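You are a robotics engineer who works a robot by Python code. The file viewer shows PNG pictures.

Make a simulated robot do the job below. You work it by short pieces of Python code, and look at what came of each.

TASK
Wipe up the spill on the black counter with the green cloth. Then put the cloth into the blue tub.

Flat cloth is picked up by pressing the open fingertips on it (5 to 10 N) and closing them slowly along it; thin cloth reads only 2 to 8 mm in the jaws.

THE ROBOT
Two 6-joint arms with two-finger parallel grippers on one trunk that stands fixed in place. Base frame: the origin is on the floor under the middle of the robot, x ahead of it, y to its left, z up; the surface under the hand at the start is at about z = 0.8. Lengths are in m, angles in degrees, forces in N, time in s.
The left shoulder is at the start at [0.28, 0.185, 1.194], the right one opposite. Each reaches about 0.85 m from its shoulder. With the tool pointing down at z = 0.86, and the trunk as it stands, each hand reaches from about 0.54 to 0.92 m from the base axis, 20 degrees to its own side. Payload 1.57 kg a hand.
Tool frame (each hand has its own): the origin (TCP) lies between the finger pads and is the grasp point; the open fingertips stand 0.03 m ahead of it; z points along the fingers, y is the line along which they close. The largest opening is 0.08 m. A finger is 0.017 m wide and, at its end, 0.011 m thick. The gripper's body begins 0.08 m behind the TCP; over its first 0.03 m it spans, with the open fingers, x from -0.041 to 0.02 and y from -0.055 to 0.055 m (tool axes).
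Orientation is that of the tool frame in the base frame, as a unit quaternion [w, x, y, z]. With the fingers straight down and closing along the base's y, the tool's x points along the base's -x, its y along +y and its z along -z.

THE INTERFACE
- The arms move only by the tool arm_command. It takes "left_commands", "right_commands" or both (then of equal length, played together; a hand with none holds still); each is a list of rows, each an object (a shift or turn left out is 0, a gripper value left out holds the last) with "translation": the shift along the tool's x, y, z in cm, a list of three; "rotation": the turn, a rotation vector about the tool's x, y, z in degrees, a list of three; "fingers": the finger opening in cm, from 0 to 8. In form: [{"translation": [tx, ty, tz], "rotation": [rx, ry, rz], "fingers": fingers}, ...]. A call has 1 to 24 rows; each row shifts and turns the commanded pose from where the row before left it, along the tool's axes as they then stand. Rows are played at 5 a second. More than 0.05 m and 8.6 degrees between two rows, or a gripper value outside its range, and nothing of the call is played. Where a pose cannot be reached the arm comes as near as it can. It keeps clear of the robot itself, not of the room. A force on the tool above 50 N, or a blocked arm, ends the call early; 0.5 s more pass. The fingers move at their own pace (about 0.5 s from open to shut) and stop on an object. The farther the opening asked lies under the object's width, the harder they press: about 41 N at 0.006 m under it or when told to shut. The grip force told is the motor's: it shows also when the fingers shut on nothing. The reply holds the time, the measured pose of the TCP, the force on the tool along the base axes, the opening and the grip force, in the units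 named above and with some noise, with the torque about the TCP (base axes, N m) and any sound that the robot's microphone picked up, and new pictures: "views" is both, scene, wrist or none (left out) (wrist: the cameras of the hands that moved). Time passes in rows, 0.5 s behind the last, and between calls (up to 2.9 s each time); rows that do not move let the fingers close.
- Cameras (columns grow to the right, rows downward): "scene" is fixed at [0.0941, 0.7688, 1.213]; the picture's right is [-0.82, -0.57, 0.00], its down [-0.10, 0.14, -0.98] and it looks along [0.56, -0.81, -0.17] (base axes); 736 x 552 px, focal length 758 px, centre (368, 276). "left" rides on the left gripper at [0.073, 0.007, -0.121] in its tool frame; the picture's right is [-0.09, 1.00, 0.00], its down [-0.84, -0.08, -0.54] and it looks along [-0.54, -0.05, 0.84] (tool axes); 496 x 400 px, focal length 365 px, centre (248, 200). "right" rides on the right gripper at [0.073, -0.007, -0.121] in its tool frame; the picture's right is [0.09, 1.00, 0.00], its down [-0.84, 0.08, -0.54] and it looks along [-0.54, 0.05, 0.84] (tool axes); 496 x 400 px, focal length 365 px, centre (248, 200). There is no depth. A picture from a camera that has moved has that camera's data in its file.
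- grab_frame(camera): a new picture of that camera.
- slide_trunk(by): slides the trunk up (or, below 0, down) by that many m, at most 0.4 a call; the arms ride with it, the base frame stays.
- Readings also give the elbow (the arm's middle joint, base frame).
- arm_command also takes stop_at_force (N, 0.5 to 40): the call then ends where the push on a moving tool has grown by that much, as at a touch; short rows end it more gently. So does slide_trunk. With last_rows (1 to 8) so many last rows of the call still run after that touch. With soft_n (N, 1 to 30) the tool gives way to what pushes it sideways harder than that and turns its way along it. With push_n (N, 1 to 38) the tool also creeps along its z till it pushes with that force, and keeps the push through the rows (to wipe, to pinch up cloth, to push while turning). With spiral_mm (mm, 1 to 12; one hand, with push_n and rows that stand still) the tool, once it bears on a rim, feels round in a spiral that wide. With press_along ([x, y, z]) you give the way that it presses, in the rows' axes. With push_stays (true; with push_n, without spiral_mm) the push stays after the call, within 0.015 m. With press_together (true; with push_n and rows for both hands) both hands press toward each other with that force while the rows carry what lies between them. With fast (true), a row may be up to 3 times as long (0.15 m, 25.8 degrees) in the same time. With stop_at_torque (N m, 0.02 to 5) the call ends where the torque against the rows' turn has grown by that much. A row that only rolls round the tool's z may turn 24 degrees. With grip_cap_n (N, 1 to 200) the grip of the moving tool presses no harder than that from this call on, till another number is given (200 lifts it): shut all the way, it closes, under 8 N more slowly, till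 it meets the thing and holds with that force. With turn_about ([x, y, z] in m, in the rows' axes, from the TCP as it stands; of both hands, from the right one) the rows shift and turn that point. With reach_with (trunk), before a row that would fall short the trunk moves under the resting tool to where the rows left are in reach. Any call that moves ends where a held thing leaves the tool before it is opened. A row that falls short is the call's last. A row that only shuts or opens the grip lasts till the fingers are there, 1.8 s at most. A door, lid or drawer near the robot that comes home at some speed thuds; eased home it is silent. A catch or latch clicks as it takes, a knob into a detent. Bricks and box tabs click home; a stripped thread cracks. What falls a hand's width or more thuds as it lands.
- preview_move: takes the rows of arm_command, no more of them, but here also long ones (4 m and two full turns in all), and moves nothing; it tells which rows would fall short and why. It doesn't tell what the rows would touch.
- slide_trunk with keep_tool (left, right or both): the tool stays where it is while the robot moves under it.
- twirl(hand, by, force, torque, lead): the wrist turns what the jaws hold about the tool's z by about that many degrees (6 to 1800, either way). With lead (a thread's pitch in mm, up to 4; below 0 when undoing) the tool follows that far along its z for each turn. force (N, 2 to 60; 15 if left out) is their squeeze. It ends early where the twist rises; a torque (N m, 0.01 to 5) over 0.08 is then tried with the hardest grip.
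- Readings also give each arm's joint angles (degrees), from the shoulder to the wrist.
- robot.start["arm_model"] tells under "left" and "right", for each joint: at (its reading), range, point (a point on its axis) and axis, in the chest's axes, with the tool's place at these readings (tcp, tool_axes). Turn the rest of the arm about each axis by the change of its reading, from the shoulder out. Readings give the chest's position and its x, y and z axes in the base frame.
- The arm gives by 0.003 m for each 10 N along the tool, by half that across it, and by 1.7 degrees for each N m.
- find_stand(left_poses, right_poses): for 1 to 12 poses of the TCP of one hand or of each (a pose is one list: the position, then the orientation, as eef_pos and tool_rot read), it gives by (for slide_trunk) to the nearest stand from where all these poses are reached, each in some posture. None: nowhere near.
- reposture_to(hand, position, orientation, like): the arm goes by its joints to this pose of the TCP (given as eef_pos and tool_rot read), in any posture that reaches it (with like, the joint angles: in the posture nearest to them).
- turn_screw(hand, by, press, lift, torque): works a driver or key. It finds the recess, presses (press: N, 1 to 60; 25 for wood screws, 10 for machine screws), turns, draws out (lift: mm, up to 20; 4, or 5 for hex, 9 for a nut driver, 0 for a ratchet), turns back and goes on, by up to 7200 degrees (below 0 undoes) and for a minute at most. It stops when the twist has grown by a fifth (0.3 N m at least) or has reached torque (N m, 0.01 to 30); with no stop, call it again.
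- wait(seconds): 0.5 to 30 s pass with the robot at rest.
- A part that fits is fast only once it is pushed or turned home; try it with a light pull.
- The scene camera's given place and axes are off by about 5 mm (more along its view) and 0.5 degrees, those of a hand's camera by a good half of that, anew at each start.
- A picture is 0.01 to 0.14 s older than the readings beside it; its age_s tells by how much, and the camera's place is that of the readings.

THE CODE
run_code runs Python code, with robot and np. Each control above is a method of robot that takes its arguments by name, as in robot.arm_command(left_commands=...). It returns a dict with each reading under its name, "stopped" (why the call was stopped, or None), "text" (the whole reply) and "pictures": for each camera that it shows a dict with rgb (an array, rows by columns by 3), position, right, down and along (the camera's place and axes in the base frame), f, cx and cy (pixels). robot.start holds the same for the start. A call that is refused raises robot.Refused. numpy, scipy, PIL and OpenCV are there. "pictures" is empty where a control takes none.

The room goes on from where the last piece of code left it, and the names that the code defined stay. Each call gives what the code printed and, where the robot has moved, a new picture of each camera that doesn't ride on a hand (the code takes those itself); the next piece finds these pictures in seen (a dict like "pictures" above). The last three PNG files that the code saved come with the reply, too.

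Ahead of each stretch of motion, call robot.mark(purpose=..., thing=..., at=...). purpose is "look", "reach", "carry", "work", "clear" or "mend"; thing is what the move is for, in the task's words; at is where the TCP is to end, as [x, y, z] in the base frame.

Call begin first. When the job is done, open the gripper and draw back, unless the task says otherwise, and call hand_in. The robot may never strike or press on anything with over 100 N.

Request:
begin()

```text
The code runs in /workdir/runs/start0.
t: 0.0
left_eef_pos: [0.5254, 0.291, 1.2095]
left_tool_rot: [0.0, 0.0, 1.0, 0.0]
left_wrist_force: [-0.2, -0.1, 0.9]
left_torque: [0.02, -0.02, -0.01]
left_width: 0.08
left_finger_force: 0.0
left_joint angles: [23.3, -8.3, 0.0, 123.2, 0.0, 65.1, -23.3]
left_elbow: [0.2697, 0.1792, 1.5226]
right_eef_pos: [0.5268, -0.1228, 1.3119]
right_tool_rot: [0.0, 0.0, 1.0, 0.0]
right_wrist_force: [-1.0, 0.4, -0.2]
right_torque: [-0.02, -0.01, -0.01]
right_width: 0.08
right_finger_force: 0.0
right_joint angles: [-14.3, -13.1, 0.0, 107.2, 0.0, 85.8, 14.3]
right_elbow: [0.2409, -0.1933, 1.5226]
trunk travel left (down, up): [-0.789, 0.201]
chest position: [0.2802, 0.0003, 1.1936]
chest axes: [[1.0, 0.0, -0.0001], [0.0, 1.0, 0.0], [0.0001, 0.0, 1.0]]
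at 0 s; pictures: scene
```

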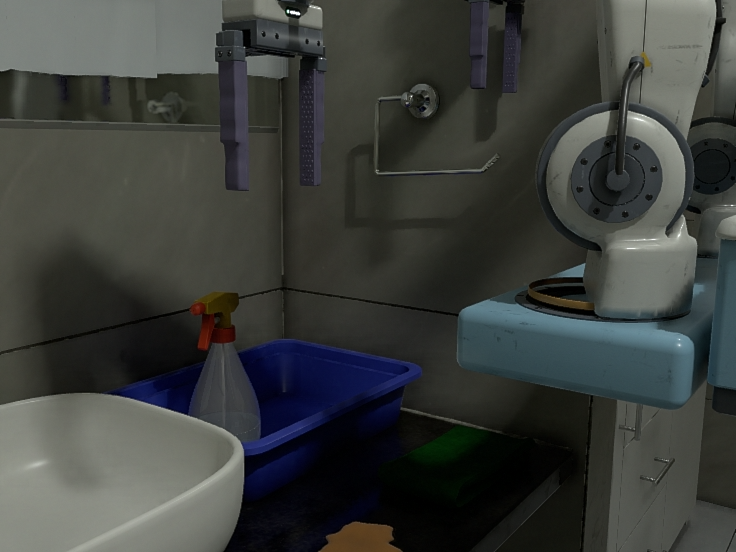

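```python
from PIL import Image
import cv2
print(robot.start.keys())
P={}
for c in ['scene','left','right']:
    r=robot.grab_frame(camera=c)
    p=r['pictures'][c]; P[c]=p
    print(c,{k:v for k,v in p.items() if k!='rgb'})
    im=np.array(p['rgb']).astype(np.uint8)
    g=(255*(im/255.)**0.6).astype(np.uint8)
    Image.fromarray(g).resize((im.shape[1]*2,im.shape[0]*2),Image.LANCZOS).save(c+'0.png')
print(robot.start['arm_model'])
```

```text
dict_keys(['stopped', 'text', 't', 'left_eef_pos', 'left_tool_rot', 'left_wrist_force', 'left_torque', 'left_width', 'left_finger_force', 'left_joint angles', 'left_elbow', 'right_eef_pos', 'right_tool_rot', 'right_wrist_force', 'right_torque', 'right_width', 'right_finger_force', 'right_joint angles', 'right_elbow', 'trunk travel left (down, up)', 'chest position', 'chest axes', 'pictures', 'arm_model'])
scene {'position': array([0.0941, 0.7688, 1.213 ]), 'right': array([-0.8207, -0.5714,  0.    ]), 'down': array([-0.0987,  0.1418, -0.985 ]), 'along': array([ 0.5628, -0.8083, -0.1728]), 'f': 758.3, 'cx': 368.0, 'cy': 276.0, 'age_s': 0.082}
left {'position': array([0.4513, 0.2969, 1.33  ]), 'right': array([ 0.0927,  0.9957, -0.    ]), 'down': array([ 0.8361, -0.0778,  0.5431]), 'along': array([ 0.5407, -0.0504, -0.8397]), 'f': 365.4, 'cx': 248.0, 'cy': 200.0, 'age_s': 0.078}
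right {'position': array([ 0.4527, -0.1274,  1.4317]), 'right': array([-0.0911,  0.9958,  0.0012]), 'down': array([0.8362, 0.0759, 0.5432]), 'along': array([ 0.5409,  0.0504, -0.8396]), 'f': 365.4, 'cx': 248.0, 'cy': 200.0, 'age_s': 0.063}
{'left': {'at': [23.28, -8.3, 0.0, 123.17, 0.01, 65.09, -23.3], 'range': [[-112.0, 112.0], [-18.0, 155.0], [0.0, 0.0], [2.0, 147.0], [-164.0, 164.0], [-115.0, 115.0], [-172.0, 172.0]], 'point': [[-0.0001, 0.185, -0.0999], [-0.0001, 0.185, 0.0001], [-0.0132, 0.1794, 0.0977], [-0.0114, 0.1801, 0.3304], [0.08, 0.2195, 0.3234], [0.2452, 0.2905, 0.24], [0.2452, 0.2905, 0.17]], 'axis': [[-0.0001, 0.0, 1.0], [-0.3953, 0.9186, 0.0], [0.0, 0.0, 0.0], [-0.3953, 0.9186, 0.0], [-0.8334, -0.3586, 0.4206], [-0.3954, 0.9185, -0.0001], [-0.0007, -0.0001, 1.0]], 'slides': [False, False, False, False, False, False, False], 'tcp': [0.2453, 0.2906, 0.015], 'tool_axes': [[-1.0, 0.0001, -0.0007], [0.0001, 1.0, 0.0001], [0.0007, 0.0001, -1.0]]}, 'right': {'at': [-14.32, -13.05, 0.0, 107.22, 0.0, 85.83, 14.32], 'range': [[-112.0, 112.0], [-18.0, 155.0], [0.0, 0.0], [2.0, 147.0], [-164.0, 164.0], [-115.0, 115.0], [-172.0, 172.0]], 'point': [[-0.0001, -0.185, -0.0999], [-0.0001, -0.185, 0.0001], [-0.0217, -0.1905, 0.0961], [-0.0385, -0.1948, 0.3282], [0.0541, -0.1712, 0.3569], [0.2456, -0.1223, 0.3425], [0.2456, -0.1223, 0.2725]], 'axis': [[0.0001, 0.0, -1.0], [-0.2474, 0.9689, 0.0], [0.0, 0.0, 0.0], [-0.2474, 0.9689, 0.0], [0.9664, 0.2467, -0.0726], [-0.2474, 0.9689, 0.0], [0.0, 0.0, -1.0]], 'slides': [False, False, False, False, False, False, False], 'tcp': [0.2456, -0.1223, 0.1175], 'tool_axes': [[-1.0, -0.0001, 0.0], [-0.0001, 1.0, 0.0], [0.0, 0.0, -1.0]]}}
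at 0 s; pictures: scene0.png, left0.png, right0.png
```

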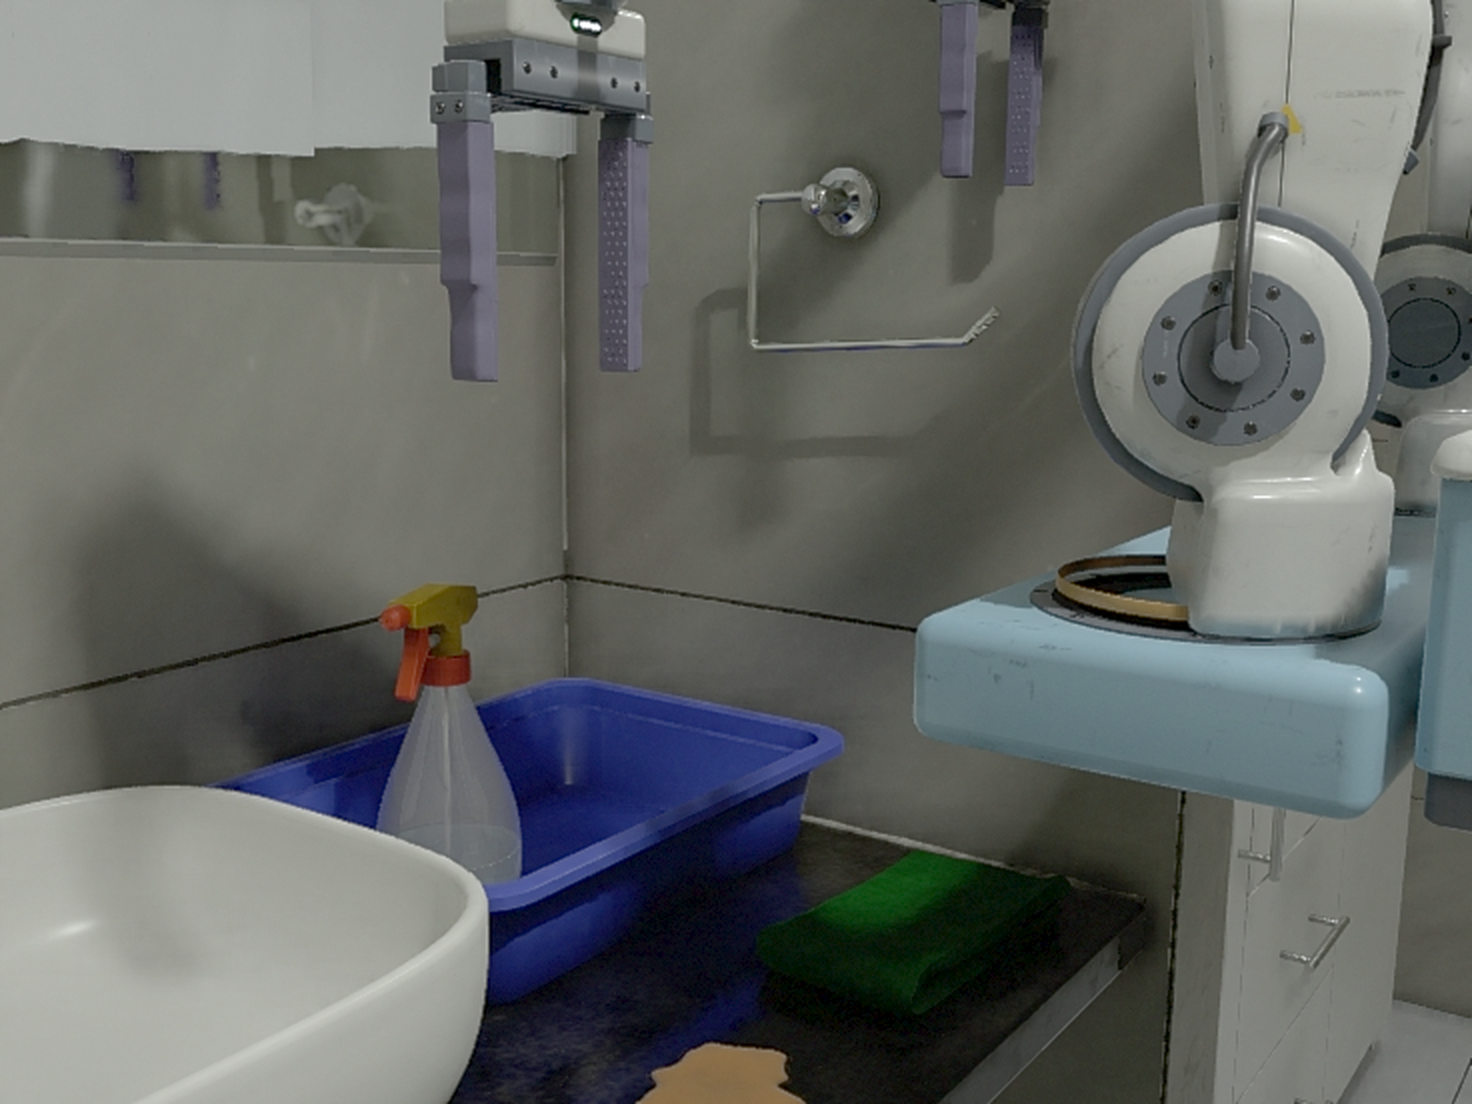

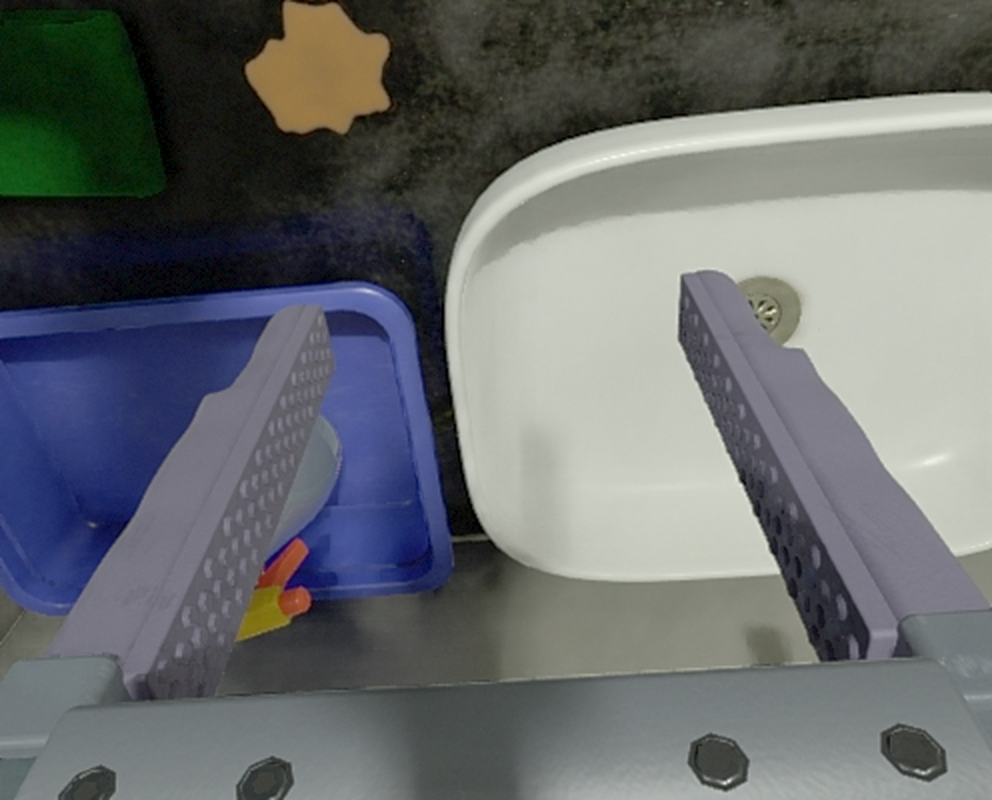

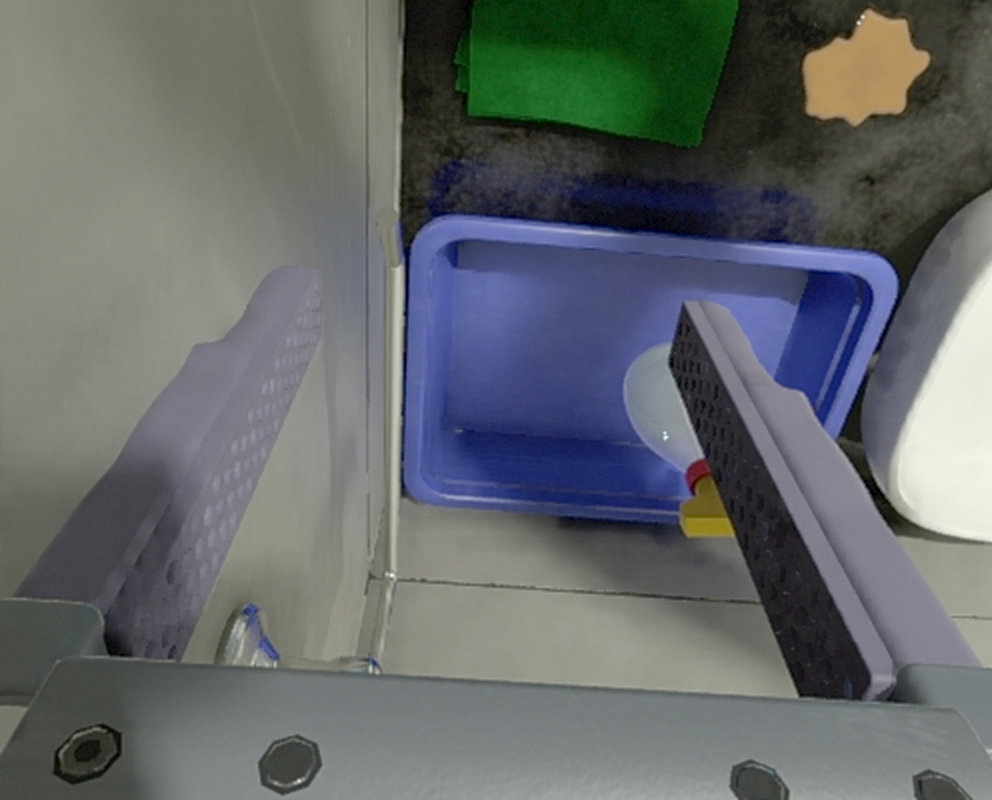

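```python
def ray(p,u,v):
    d=np.array(p['along'])+np.array(p['right'])*(u-p['cx'])/p['f']+np.array(p['down'])*(v-p['cy'])/p['f']
    return np.array(p['position'],float),d/np.linalg.norm(d)
def onz(p,u,v,z):
    o,d=ray(p,u,v); return o+d*(z-o[2])/d[2]
def tri(*rs):
    A=np.zeros((3,3));b=np.zeros(3)
    for o,d in rs:
        M=np.eye(3)-np.outer(d,d);A+=M;b+=M@o
    x=np.linalg.solve(A,b)
    return x.round(4),[round(float(np.linalg.norm(np.cross(x-o,d))),4) for o,d in rs]
def proj(p,X):
    d=np.array(X)-p['position']; z=d@p['along']
    return p['cx']+p['f']*(d@p['right'])/z, p['cy']+p['f']*(d@p['down'])/z
S,L,R=P['scene'],P['left'],P['right']
h=lambda p,u,v: ray(p,u/2,v/2)
print('spill tips')
for a,b in [((389,42),(929,60)),((390,107),(905,112)),((345,133),(857,124)),((281,130),(809,117)),((246,70),(805,58)),((333,3),(907,20))]:
    print(tri(h(L,*a),h(R,*b)), onz(L,a[0]/2,a[1]/2,.8).round(3), onz(R,b[0]/2,b[1]/2,.8).round(3))
print('cloth far-left corner',tri(h(L,163,190),h(R,700,146),h(S,760,940)))
print('cloth far-right corner',tri(h(R,468,116),h(S,912,853)))
print('cloth near-left',tri(h(L,122,13),h(S,918,985)))
for z in (.8,.82):
    print(z,[onz(S,u/2,v/2,z).round(3) for u,v in [(760,950),(912,853),(1068,880),(918,1012),(1143,905),(940,1104),(805,818)]])
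print('nozzle',tri(h(L,294,601),h(S,390,618)))
print('tub', tri(h(R,425,225),h(S,840,738)), tri(h(R,410,497),h(S,570,680)), tri(h(L,395,295),h(R,888,262)), tri(h(L,395,295),h(R,888,262),h(S,500,898)))
print('holder',tri(h(R,390,577),h(S,755,346)),tri(h(R,395,262),h(S,968,341)),tri(h(R,385,213),h(S,996,312)))
for c,box in [('scene',(350,390,600,552)),('left',(0,0,220,140)),('right',(190,0,496,130))]:
    im=np.array(P[c]['rgb']).astype(np.uint8)
    g=(255*(im/255.)**0.45).astype(np.uint8)
    I=Image.fromarray(g).crop(box); I.resize((I.width*5,I.height*5),Image.BICUBIC).save(c+'z.png')
```

```text
spill tips
(array([0.5083, 0.2215, 0.8022]), [0.0009, 0.0009]) [0.508 0.221 0.8  ] [0.509 0.223 0.8  ]
(array([0.5472, 0.2158, 0.806 ]), [0.0008, 0.0008]) [0.548 0.215 0.8  ] [0.549 0.219 0.8  ]
(array([0.5609, 0.1815, 0.8038]), [0.0001, 0.0001]) [0.562 0.181 0.8  ] [0.562 0.183 0.8  ]
(array([0.5564, 0.1387, 0.807 ]), [0.0023, 0.0023]) [0.555 0.137 0.8  ] [0.56  0.142 0.8  ]
(array([0.516 , 0.1237, 0.8019]), [0.0007, 0.0007]) [0.516 0.123 0.8  ] [0.517 0.124 0.8  ]
(array([0.4825, 0.1908, 0.8068]), [0.0008, 0.0008]) [0.482 0.189 0.8  ] [0.484 0.194 0.8  ]
cloth far-left corner (array([0.5824, 0.05  , 0.8218]), [0.0011, 0.0038, 0.0048])
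cloth far-right corner (array([ 0.5779, -0.1387,  0.8182]), [0.0031, 0.0031])
cloth near-left (array([0.4693, 0.0614, 0.8261]), [0.0057, 0.0057])
0.8 [array([0.596, 0.022, 0.8  ]), array([ 0.596, -0.18 ,  0.8  ]), array([ 0.481, -0.197,  0.8  ]), array([0.475, 0.038, 0.8  ]), array([ 0.422, -0.185,  0.8  ]), array([0.418, 0.121, 0.8  ]), array([ 0.701, -0.199,  0.8  ])]
0.82 [array([0.571, 0.058, 0.82 ]), array([ 0.572, -0.134,  0.82 ]), array([ 0.463, -0.151,  0.82 ]), array([0.456, 0.074, 0.82 ]), array([ 0.406, -0.139,  0.82 ]), array([0.402, 0.152, 0.82 ]), array([ 0.672, -0.152,  0.82 ])]
nozzle (array([0.7968, 0.1359, 1.0098]), [0.0001, 0.0001])
tub (array([ 0.6501, -0.164 ,  0.8831]), [0.0003, 0.0003]) (array([ 0.9198, -0.1686,  0.8871]), [0.0025, 0.0025]) (array([0.6513, 0.2094, 0.8763]), [0.0014, 0.0014]) (array([0.6468, 0.2062, 0.8848]), [0.0054, 0.0021, 0.0042])
holder (array([ 0.7249, -0.1564,  1.1722]), [0.0038, 0.0038]) (array([ 0.5547, -0.1564,  1.1782]), [0.0045, 0.0045]) (array([ 0.5326, -0.157 ,  1.1966]), [0.002, 0.002])
at 0 s; pictures: scenez.png, leftz.png, rightz.png
```

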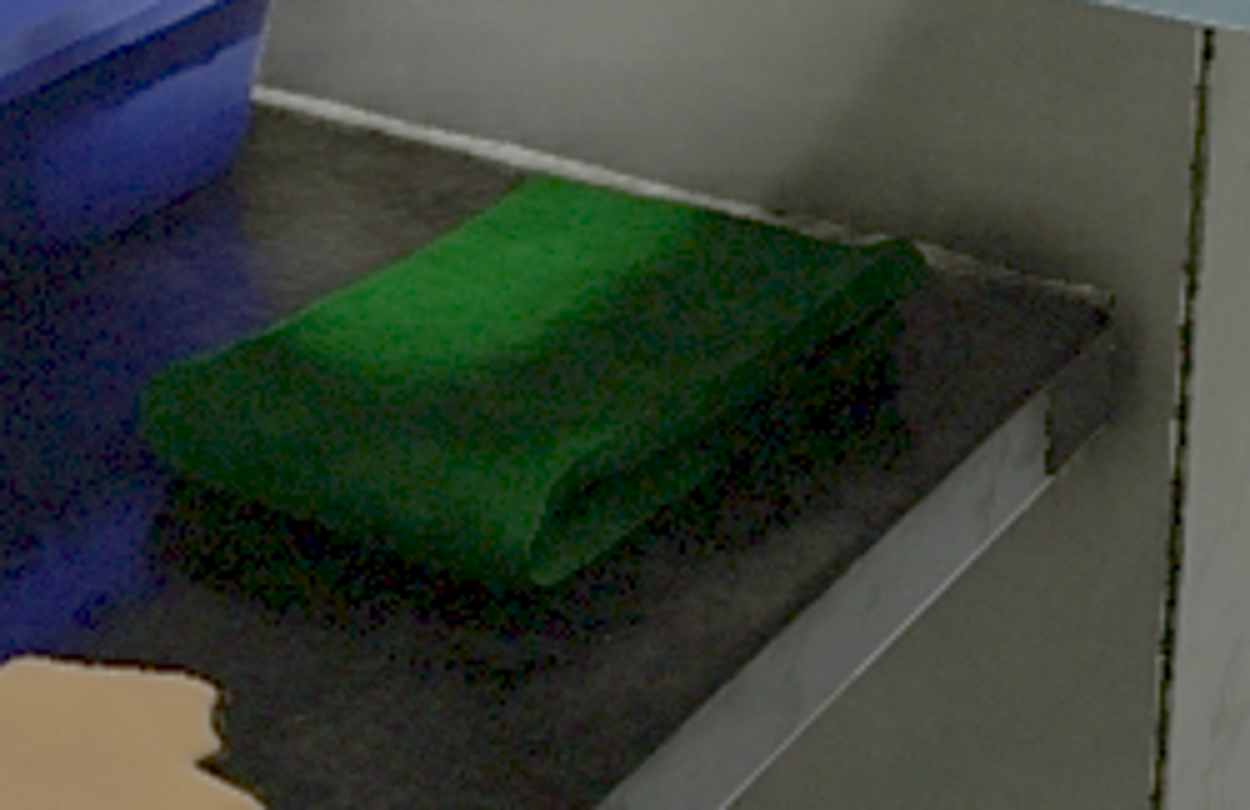

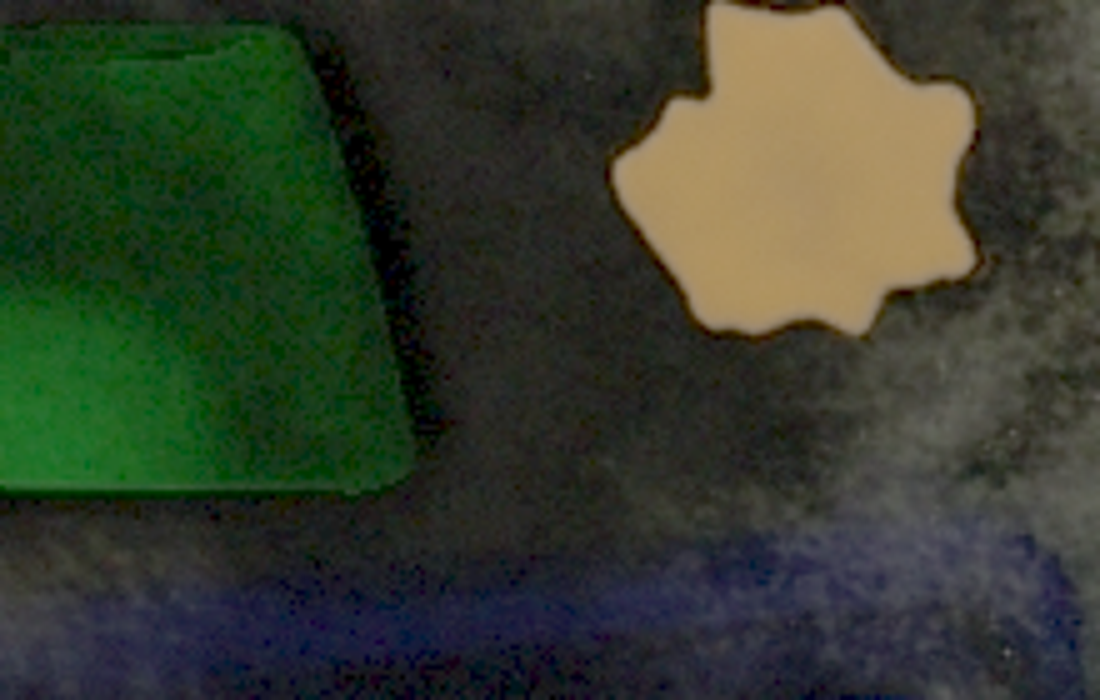

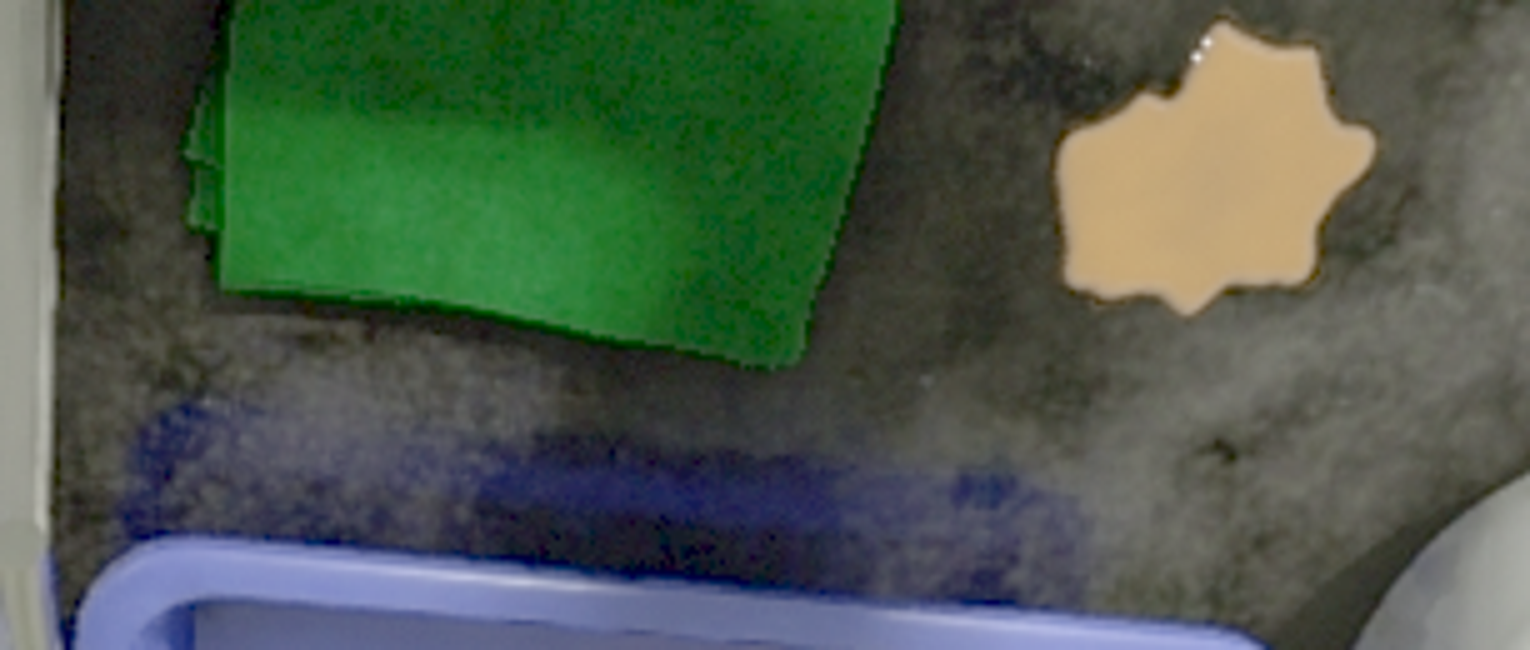

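```python
from scipy.spatial.transform import Rotation as Rot
def topdown(p,z,xr=(0.38,0.96),yr=(-0.25,0.45),res=0.0007,gamma=0.55,grid=0.05):
    xs=np.arange(xr[1],xr[0],-res); ys=np.arange(yr[1],yr[0],-res)
    X,Y=np.meshgrid(xs,ys,indexing='ij')
    D=np.stack([X,Y,np.full_like(X,z)],-1)-p['position']
    zz=D@p['along']
    u=p['cx']+p['f']*(D@p['right'])/zz; v=p['cy']+p['f']*(D@p['down'])/zz
    u[zz<=0]=-10
    im=(255*(np.array(p['rgb'])/255.)**gamma).astype(np.uint8)
    o=cv2.remap(im,(u-.5).astype(np.float32),(v-.5).astype(np.float32),cv2.INTER_LINEAR)
    ov=o.copy()
    for x in np.arange(np.ceil(xr[0]/grid)*grid,xr[1],grid):
        r=int((xr[1]-x)/res); cv2.line(ov,(0,r),(o.shape[1],r),(255,255,0),1); cv2.putText(ov,'%.2f'%x,(2,r-2),0,0.45,(255,0,0),1);cv2.putText(o,'%.2f'%x,(2,r-2),0,0.45,(255,0,0),1)
    for y in np.arange(np.ceil(yr[0]/grid)*grid,yr[1],grid):
        c=int((yr[1]-y)/res); cv2.line(ov,(c,0),(c,o.shape[0]),(255,255,0),1); cv2.putText(ov,'%.2f'%y,(c+2,14),0,0.45,(255,0,0),1);cv2.putText(o,'%.2f'%y,(c+2,14),0,0.45,(255,0,0),1)
    return cv2.addWeighted(o,0.7,ov,0.3,0)
rimL=[(992,93),(800,103),(650,120),(550,147),(490,185),(460,230),(446,300),(455,420),(470,510)]
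rimS=[(0,808),(100,790),(180,786),(260,795),(350,822),(430,852),(475,878),(488,905)]
for z in (0.90,0.92,0.94,0.96):
    print(z,'L',[tuple(onz(L,u/2,v/2,z)[:2].round(3).tolist()) for u,v in rimL])
    print(z,'S',[tuple(onz(S,u/2,v/2,z)[:2].round(3).tolist()) for u,v in rimS])
print('bottle collar',tri(h(R,705,478),h(S,445,668)))
Image.fromarray(topdown(L,0.8)).save('tl.png');Image.fromarray(topdown(R,0.815)).save('tr.png');Image.fromarray(topdown(L,0.94)).save('tl2.png')
q=[0,0,1,0]
for poses in ([[0.525,-0.04,0.83]+q],[[0.525,-0.02,0.83]+q],[[0.48,0.17,0.83]+q],[[0.5,0.17,0.83]+q],[[0.77,-0.07,0.9]+q],[[0.77,-0.07,1.08]+q],[[0.525,-0.04,0.83]+q,[0.48,0.17,0.83]+q,[0.77,-0.07,0.9]+q,[0.77,-0.07,1.08]+q]):
    print(poses,robot.find_stand(left_poses=poses)['text'])
```

```text
0.9 L [(0.553, 0.562), (0.548, 0.457), (0.55, 0.375), (0.559, 0.318), (0.578, 0.282), (0.603, 0.261), (0.649, 0.246), (0.742, 0.24), (0.828, 0.242)]
0.9 S [(0.966, 0.301), (0.946, 0.246), (0.912, 0.213), (0.856, 0.195), (0.772, 0.196), (0.698, 0.203), (0.65, 0.216), (0.619, 0.238)]
0.92 L [(0.548, 0.55), (0.544, 0.45), (0.545, 0.371), (0.554, 0.317), (0.572, 0.282), (0.596, 0.262), (0.64, 0.249), (0.729, 0.243), (0.81, 0.244)]
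0.92 S [(0.91, 0.331), (0.892, 0.28), (0.86, 0.248), (0.807, 0.232), (0.729, 0.232), (0.659, 0.239), (0.614, 0.251), (0.585, 0.272)]
0.94 L [(0.543, 0.537), (0.539, 0.442), (0.541, 0.367), (0.549, 0.316), (0.566, 0.283), (0.589, 0.264), (0.63, 0.251), (0.715, 0.246), (0.793, 0.247)]
0.94 S [(0.855, 0.361), (0.838, 0.313), (0.807, 0.284), (0.758, 0.268), (0.685, 0.269), (0.62, 0.275), (0.579, 0.286), (0.552, 0.306)]
0.96 L [(0.539, 0.525), (0.535, 0.435), (0.536, 0.364), (0.544, 0.315), (0.56, 0.284), (0.582, 0.266), (0.621, 0.253), (0.702, 0.248), (0.775, 0.249)]
0.96 S [(0.799, 0.39), (0.783, 0.347), (0.755, 0.319), (0.71, 0.305), (0.642, 0.305), (0.582, 0.311), (0.543, 0.322), (0.518, 0.34)]
bottle collar (array([0.8125, 0.077 , 0.9642]), [0.0015, 0.0015])
[[0.525, -0.04, 0.83, 0, 0, 1, 0]] by: -0.1
[[0.525, -0.02, 0.83, 0, 0, 1, 0]] by: -0.1
[[0.48, 0.17, 0.83, 0, 0, 1, 0]] by: 0.1
[[0.5, 0.17, 0.83, 0, 0, 1, 0]] by: 0.0
[[0.77, -0.07, 0.9, 0, 0, 1, 0]] by: 0.0
[[0.77, -0.07, 1.08, 0, 0, 1, 0]] by: 0.1
[[0.525, -0.04, 0.83, 0, 0, 1, 0], [0.48, 0.17, 0.83, 0, 0, 1, 0], [0.77, -0.07, 0.9, 0, 0, 1, 0], [0.77, -0.07, 1.08, 0, 0, 1, 0]] by: None
at 0 s; pictures: scene, tl.png, tr.png, tl2.png
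```

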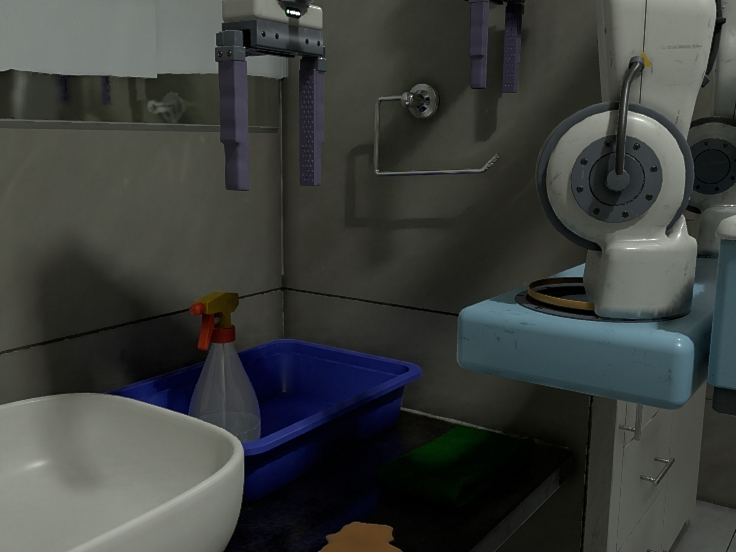

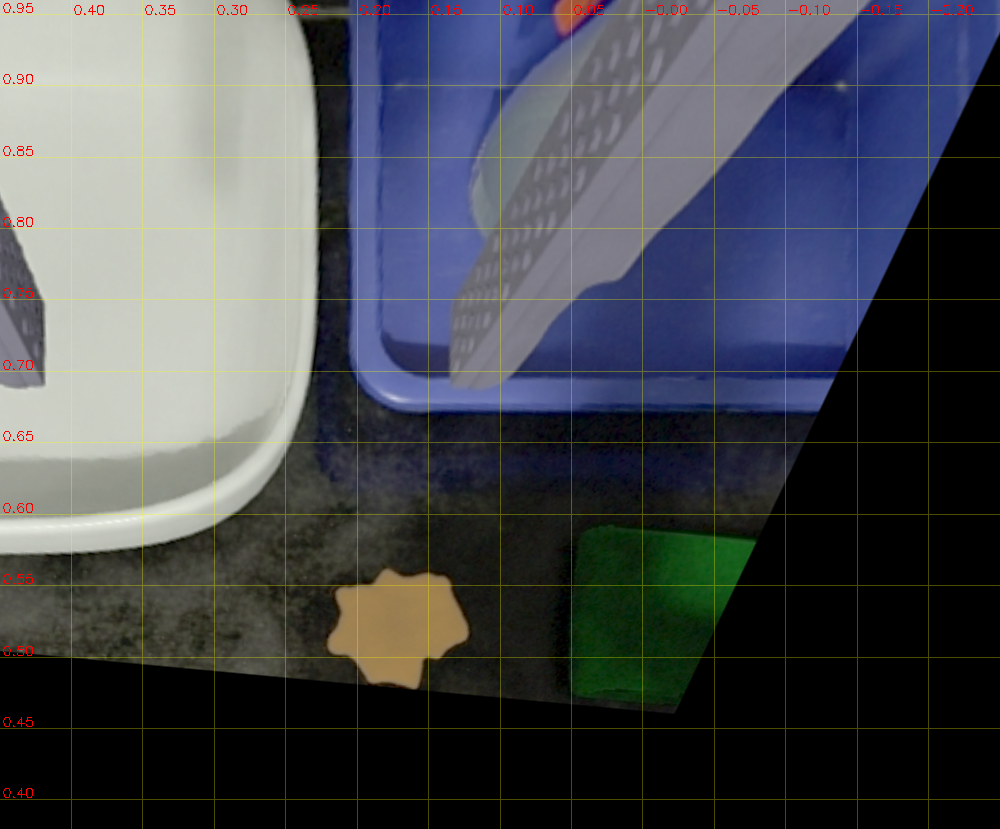

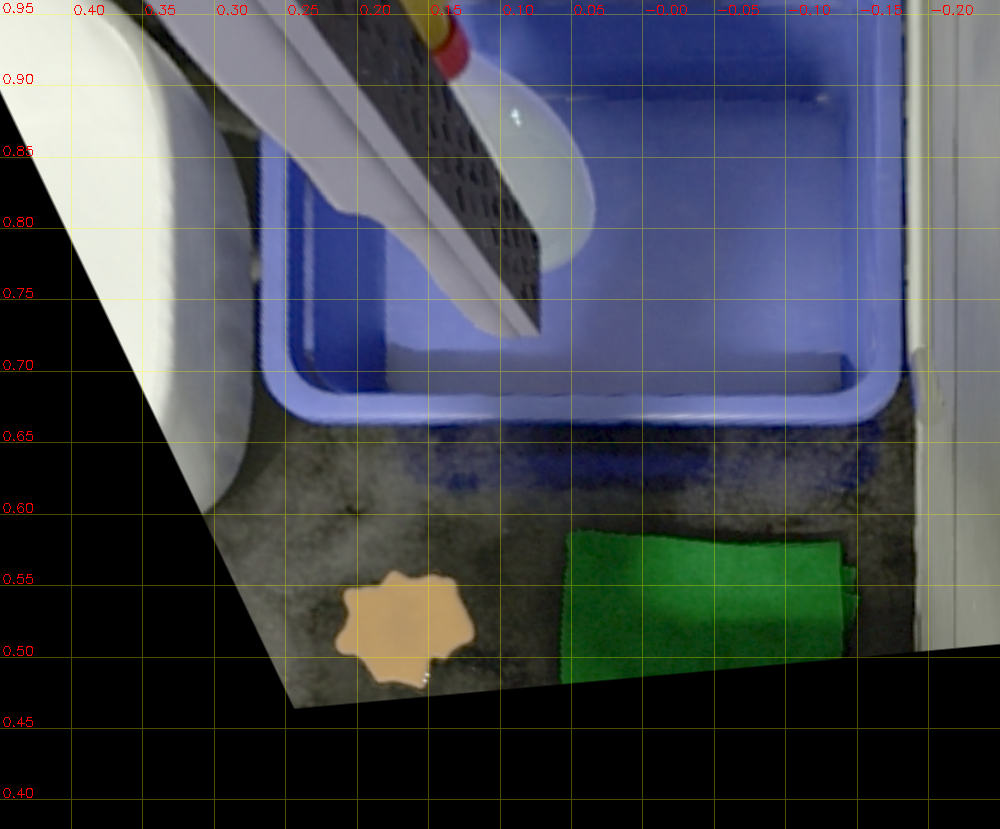

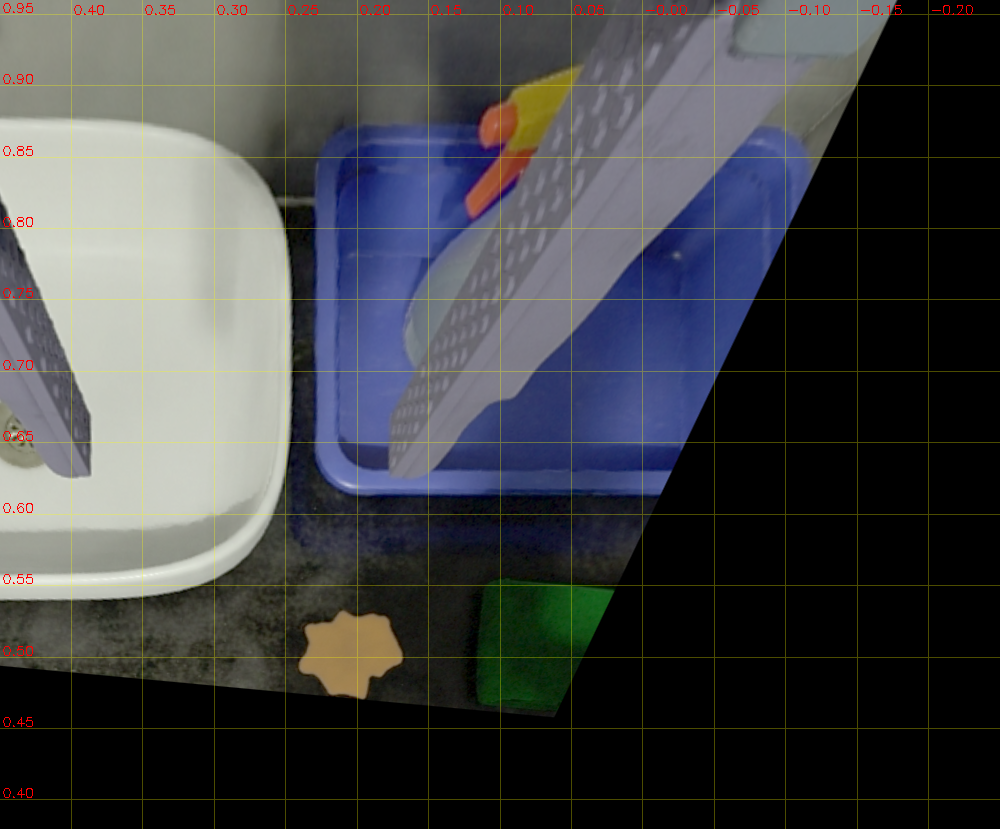

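```python
def q2R(q): return Rot.from_quat([q[1],q[2],q[3],q[0]])
def R2q(R):
    q=R.as_quat(); return [float(q[3]),float(q[0]),float(q[1]),float(q[2])]
R0=q2R([0,0,1,0])
def ori(yaw=0,rx=0,ry=0):
    return Rot.from_rotvec(np.radians([rx,ry,0]))*Rot.from_euler('z',yaw,degrees=True)*R0
def rows_from(p,Rr,way):
    rows=[];p=np.array(p,float)
    for w in way:
        p2=np.array(w[0],float);R2=w[1]
        row={'translation':(Rr.inv().apply(p2-p)*100).tolist(),'rotation':np.degrees((Rr.inv()*R2).as_rotvec()).tolist()}
        if len(w)>2 and w[2] is not None: row['fingers']=float(w[2])
        rows.append(row);p=p2;Rr=R2
    return rows
pl=np.array(robot.start['left_eef_pos']);pr=np.array(robot.start['right_eef_pos'])
def pv(way,hand='left',p=None,Rr=R0):
    if p is None: p=pl if hand=='left' else pr
    r=robot.preview_move(**{hand+'_commands':rows_from(p,Rr,way)}); return r
r=pv([([0.525,0.15,1.0],R0),([0.525,0.05,0.92],R0),([0.525,-0.03,0.88],R0),([0.525,-0.03,0.83],R0),([0.525,0.2,0.83],R0),([0.49,0.2,0.83],R0),([0.49,0.12,0.83],R0)])
print(r)
print(pv([([0.525,-0.05,1.2],R0),([0.525,-0.03,1.0],R0),([0.525,-0.03,0.88],R0),([0.525,-0.03,0.83],R0),([0.525,0.12,0.83],R0),([0.525,0.22,0.83],R0),([0.48,0.22,0.83],R0),([0.48,0.12,0.83],R0)],'right')['text'])
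```

```text
{'stopped': None, 'text': 'left hand would fall short: row 4, 5 (row 4: the arm would meet the other arm; short by 0.003 m and 0.0 degrees; another posture of the arm reaches the last pose; with reach_with the robot looks for a place from which the rows are in reach)', 'left hand would fall short': 'row 4, 5 (row 4: the arm would meet the other arm; short by 0.003 m and 0.0 degrees; another posture of the arm reaches the last pose; with reach_with the robot looks for a place from which the rows are in reach)', 'pictures': {}}
every row is in reach
at 0 s; pictures: scene
```

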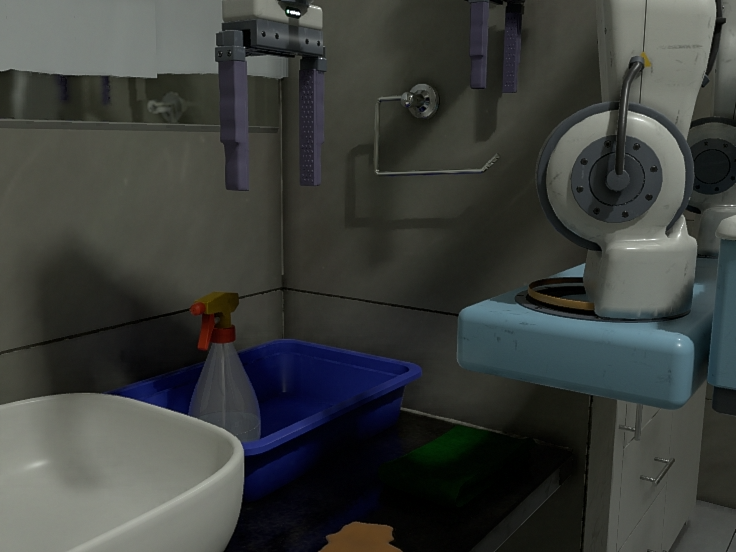

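```python
for y in (-0.01,-0.02,-0.025,-0.03,-0.04):
  for ry in (0,4,8):
    O=ori(0,0,ry)
    r=pv([([0.525,0.15,1.0],O),([0.525,0.04,0.92],O),([0.525,y,0.87],O),([0.525,y,0.83],O),([0.525,y+0.02,0.83],O),([0.525,0.22,0.83],O),([0.485,0.22,0.83],O),([0.485,0.12,0.83],O),([0.55,0.12,0.83],O),([0.55,0.1,1.08],O),([0.65,0.0,1.1],O),([0.765,-0.05,1.08],O),([0.765,-0.05,0.87],O)])
    print(y,ry,O.apply([0,0,1]).round(2),r['text'][:160])
```

```text
-0.01 0 [ 0.  0. -1.] every row is in reach
-0.01 4 [-0.07  0.   -1.  ] left hand would fall short: row 6, 7, 8, 9, 10, 11, 12 (row 6: joint 4 at its end (1 is at the shoulder); short by 0.084 m and 1.0 degrees; another posture of t
-0.01 8 [-0.14  0.   -0.99] left hand would fall short: row 6, 7, 8, 9, 10 (row 6: joint 4 at its end (1 is at the shoulder); short by 0.039 m and 0.0 degrees; another posture of the arm r
-0.02 0 [ 0.  0. -1.] left hand would fall short: row 4 (row 4: the arm would meet the other arm; short by 0.004 m and 0.0 degrees; another posture of the arm reaches the last pose; 
-0.02 4 [-0.07  0.   -1.  ] left hand would fall short: row 6, 7, 8, 9, 10, 11, 12 (row 6: joint 4 at its end (1 is at the shoulder); short by 0.088 m and 1.0 degrees; another posture of t
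-0.02 8 [-0.14  0.   -0.99] left hand would fall short: row 6, 7, 8, 9, 10 (row 6: joint 4 at its end (1 is at the shoulder); short by 0.04 m and 0.0 degrees; another posture of the arm re
-0.025 0 [ 0.  0. -1.] left hand would fall short: row 5 (row 5: the arm would meet the other arm; short by 0.019 m and 0.0 degrees; another posture of the arm reaches the last pose; 
-0.025 4 [-0.07  0.   -1.  ] left hand would fall short: row 4, 6, 7, 8, 9, 10, 11, 12 (row 4: the arm would meet the other arm; short by 0.004 m and 0.0 degrees; another posture of the arm
-0.025 8 [-0.14  0.   -0.99] left hand would fall short: row 6, 7, 8, 9, 10 (row 6: joint 4 at its end (1 is at the shoulder); short by 0.039 m and 0.0 degrees; another posture of the arm r
-0.03 0 [ 0.  0. -1.] left hand would fall short: row 5, 6 (row 5: the arm would meet the other arm; short by 0.016 m and 0.0 degrees; another posture of the arm reaches the last pos
-0.03 4 [-0.07  0.   -1.  ] left hand would fall short: row 4, 6, 7, 8, 9, 10, 11, 12 (row 4: the arm would meet the other arm; short by 0.007 m and 0.0 degrees; another posture of the arm
-0.03 8 [-0.14  0.   -0.99] left hand would fall short: row 6, 7, 8, 9, 10 (row 6: joint 4 at its end (1 is at the shoulder); short by 0.043 m and 0.0 degrees; another posture of the arm r
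-0.04 0 [ 0.  0. -1.] left hand would fall short: row 4 (row 4: the arm would meet the other arm; short by 0.041 m and 0.0 degrees; another posture of the arm reaches the last pose; 
-0.04 4 [-0.07  0.   -1.  ] left hand would fall short: row 4, 6, 7, 8, 9, 10, 11, 12 (row 4: the arm would meet the other arm; short by 0.029 m and 0.0 degrees; another posture of the arm
-0.04 8 [-0.14  0.   -0.99] left hand would fall short: row 4, 6, 7, 8, 9, 10 (row 4: the arm would meet the other arm; short by 0.011 m and 0.0 degrees; another posture of the arm reaches
at 0 s; pictures: scene
```

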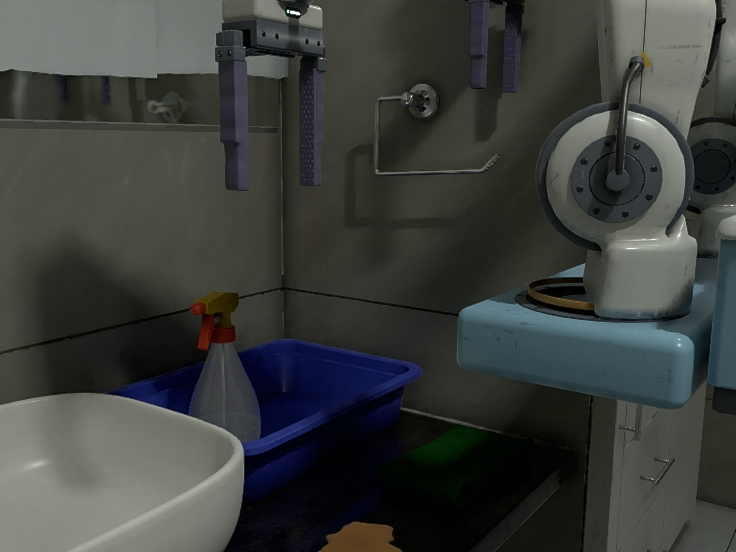

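```python
from scipy.special import comb
def bez(pts,n=400):
    pts=np.array(pts,float);k=len(pts)-1;t=np.linspace(0,1,n)[:,None]
    return sum(comb(k,i)*t**i*(1-t)**(k-i)*pts[i] for i in range(k+1))
def resample(C,n,ramp=3,ramp_end=None):
    if ramp_end is None: ramp_end=ramp
    s=np.r_[0,np.cumsum(np.linalg.norm(np.diff(C,axis=0),axis=1))]
    i=np.arange(n); w=np.minimum(1,np.minimum((i+1)/(ramp+1),(n-i)/(ramp_end+1)))
    u=np.cumsum(w)/w.sum()*s[-1]
    return np.stack([np.interp(u,s,C[:,k]) for k in range(3)],1)
cmd=np.array([0.5255,0.2909,1.209])
for gy in (-0.01,-0.015,-0.02):
    G=np.array([0.528,gy,0.88])
    W=resample(bez([cmd,[0.527,0.16,1.07],[0.528,gy,0.98],G]),16)
    print(gy,np.linalg.norm(np.diff(W,axis=0),axis=1).max(),pv([(w,R0) for w in W]+[([0.528,gy,z],R0) for z in (0.86,0.845,0.83)]+[([0.528,gy+d,0.83],R0) for d in (0.02,0.05,0.1,0.15,0.23)],p=cmd)['text'])
```

```text
-0.01 0.03494633595812709 every row is in reach
-0.015 0.03521004855213587 every row is in reach
-0.02 0.03547630783528408 every row is in reach
at 0 s; pictures: scene
```

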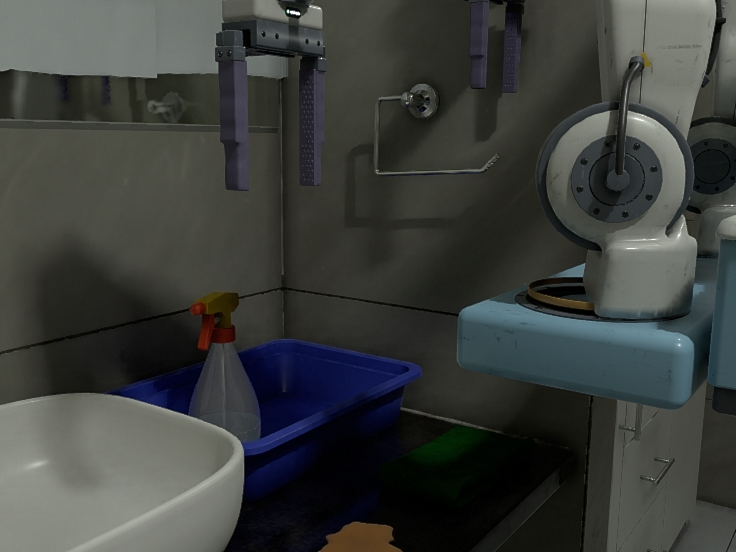

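```python
def show(r,c,name=None,gamma=0.55,scale=2,box=None):
    p=r['pictures'][c] if 'pictures' in r else r[c]
    im=(255*(np.array(p['rgb'])/255.)**gamma).astype(np.uint8)
    I=Image.fromarray(im)
    if box: I=I.crop(box)
    I.resize((int(I.width*scale),int(I.height*scale)),Image.LANCZOS).save((name or c)+'.png')
gy=-0.014
G=np.array([0.528,gy,0.875])
W=resample(bez([cmd,[0.527,0.16,1.07],[0.528,gy,0.98],G]),16)
robot.mark(purpose='reach',thing='green cloth',at=[0.528,gy,0.84])
r=robot.arm_command(left_commands=rows_from(cmd,R0,[(w,R0,8) for w in W]),views='both')
cmd=G.copy()
print(r['text'])
show(r,'left');show(r,'scene',box=(250,280,650,552),scale=3)
Image.fromarray(topdown(r['pictures']['left'],0.82,xr=(0.42,0.7),yr=(-0.2,0.2),res=0.0004)).save('td.png')
r_above=r
```

```text
t: 3.8
left_eef_pos: [0.5283, -0.0152, 0.8735]
left_tool_rot: [0.0, 0.0, 1.0, 0.0]
left_wrist_force: [-0.5, 0.3, -0.4]
left_torque: [0.0, 0.03, -0.02]
left_width: 0.08
left_finger_force: 0.0
left_joint angles: [-38.9, 47.9, 0.0, 129.0, -0.3, 3.0, 39.2]
left_elbow: [0.4905, 0.0174, 1.3878]
right_eef_pos: [0.5269, -0.1229, 1.3117]
right_tool_rot: [0.0, 0.0, 1.0, 0.0]
right_wrist_force: [0.2, 0.6, 0.0]
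right_torque: [-0.03, -0.03, 0.03]
right_width: 0.08
right_finger_force: 0.0
right_joint angles: [-14.3, -13.0, 0.0, 107.2, 0.0, 85.8, 14.3]
right_elbow: [0.2409, -0.1933, 1.5226]
left joints allow a turn about the tool's z of: [220.0, -140.0]
trunk travel left (down, up): [-0.789, 0.201]
chest position: [0.2802, 0.0002, 1.1936]
chest axes: [[1.0, 0.0, -0.0001], [0.0, 1.0, 0.0001], [0.0001, -0.0001, 1.0]]
at 4 s; pictures: scene, left.png, scene.png, td.png
```

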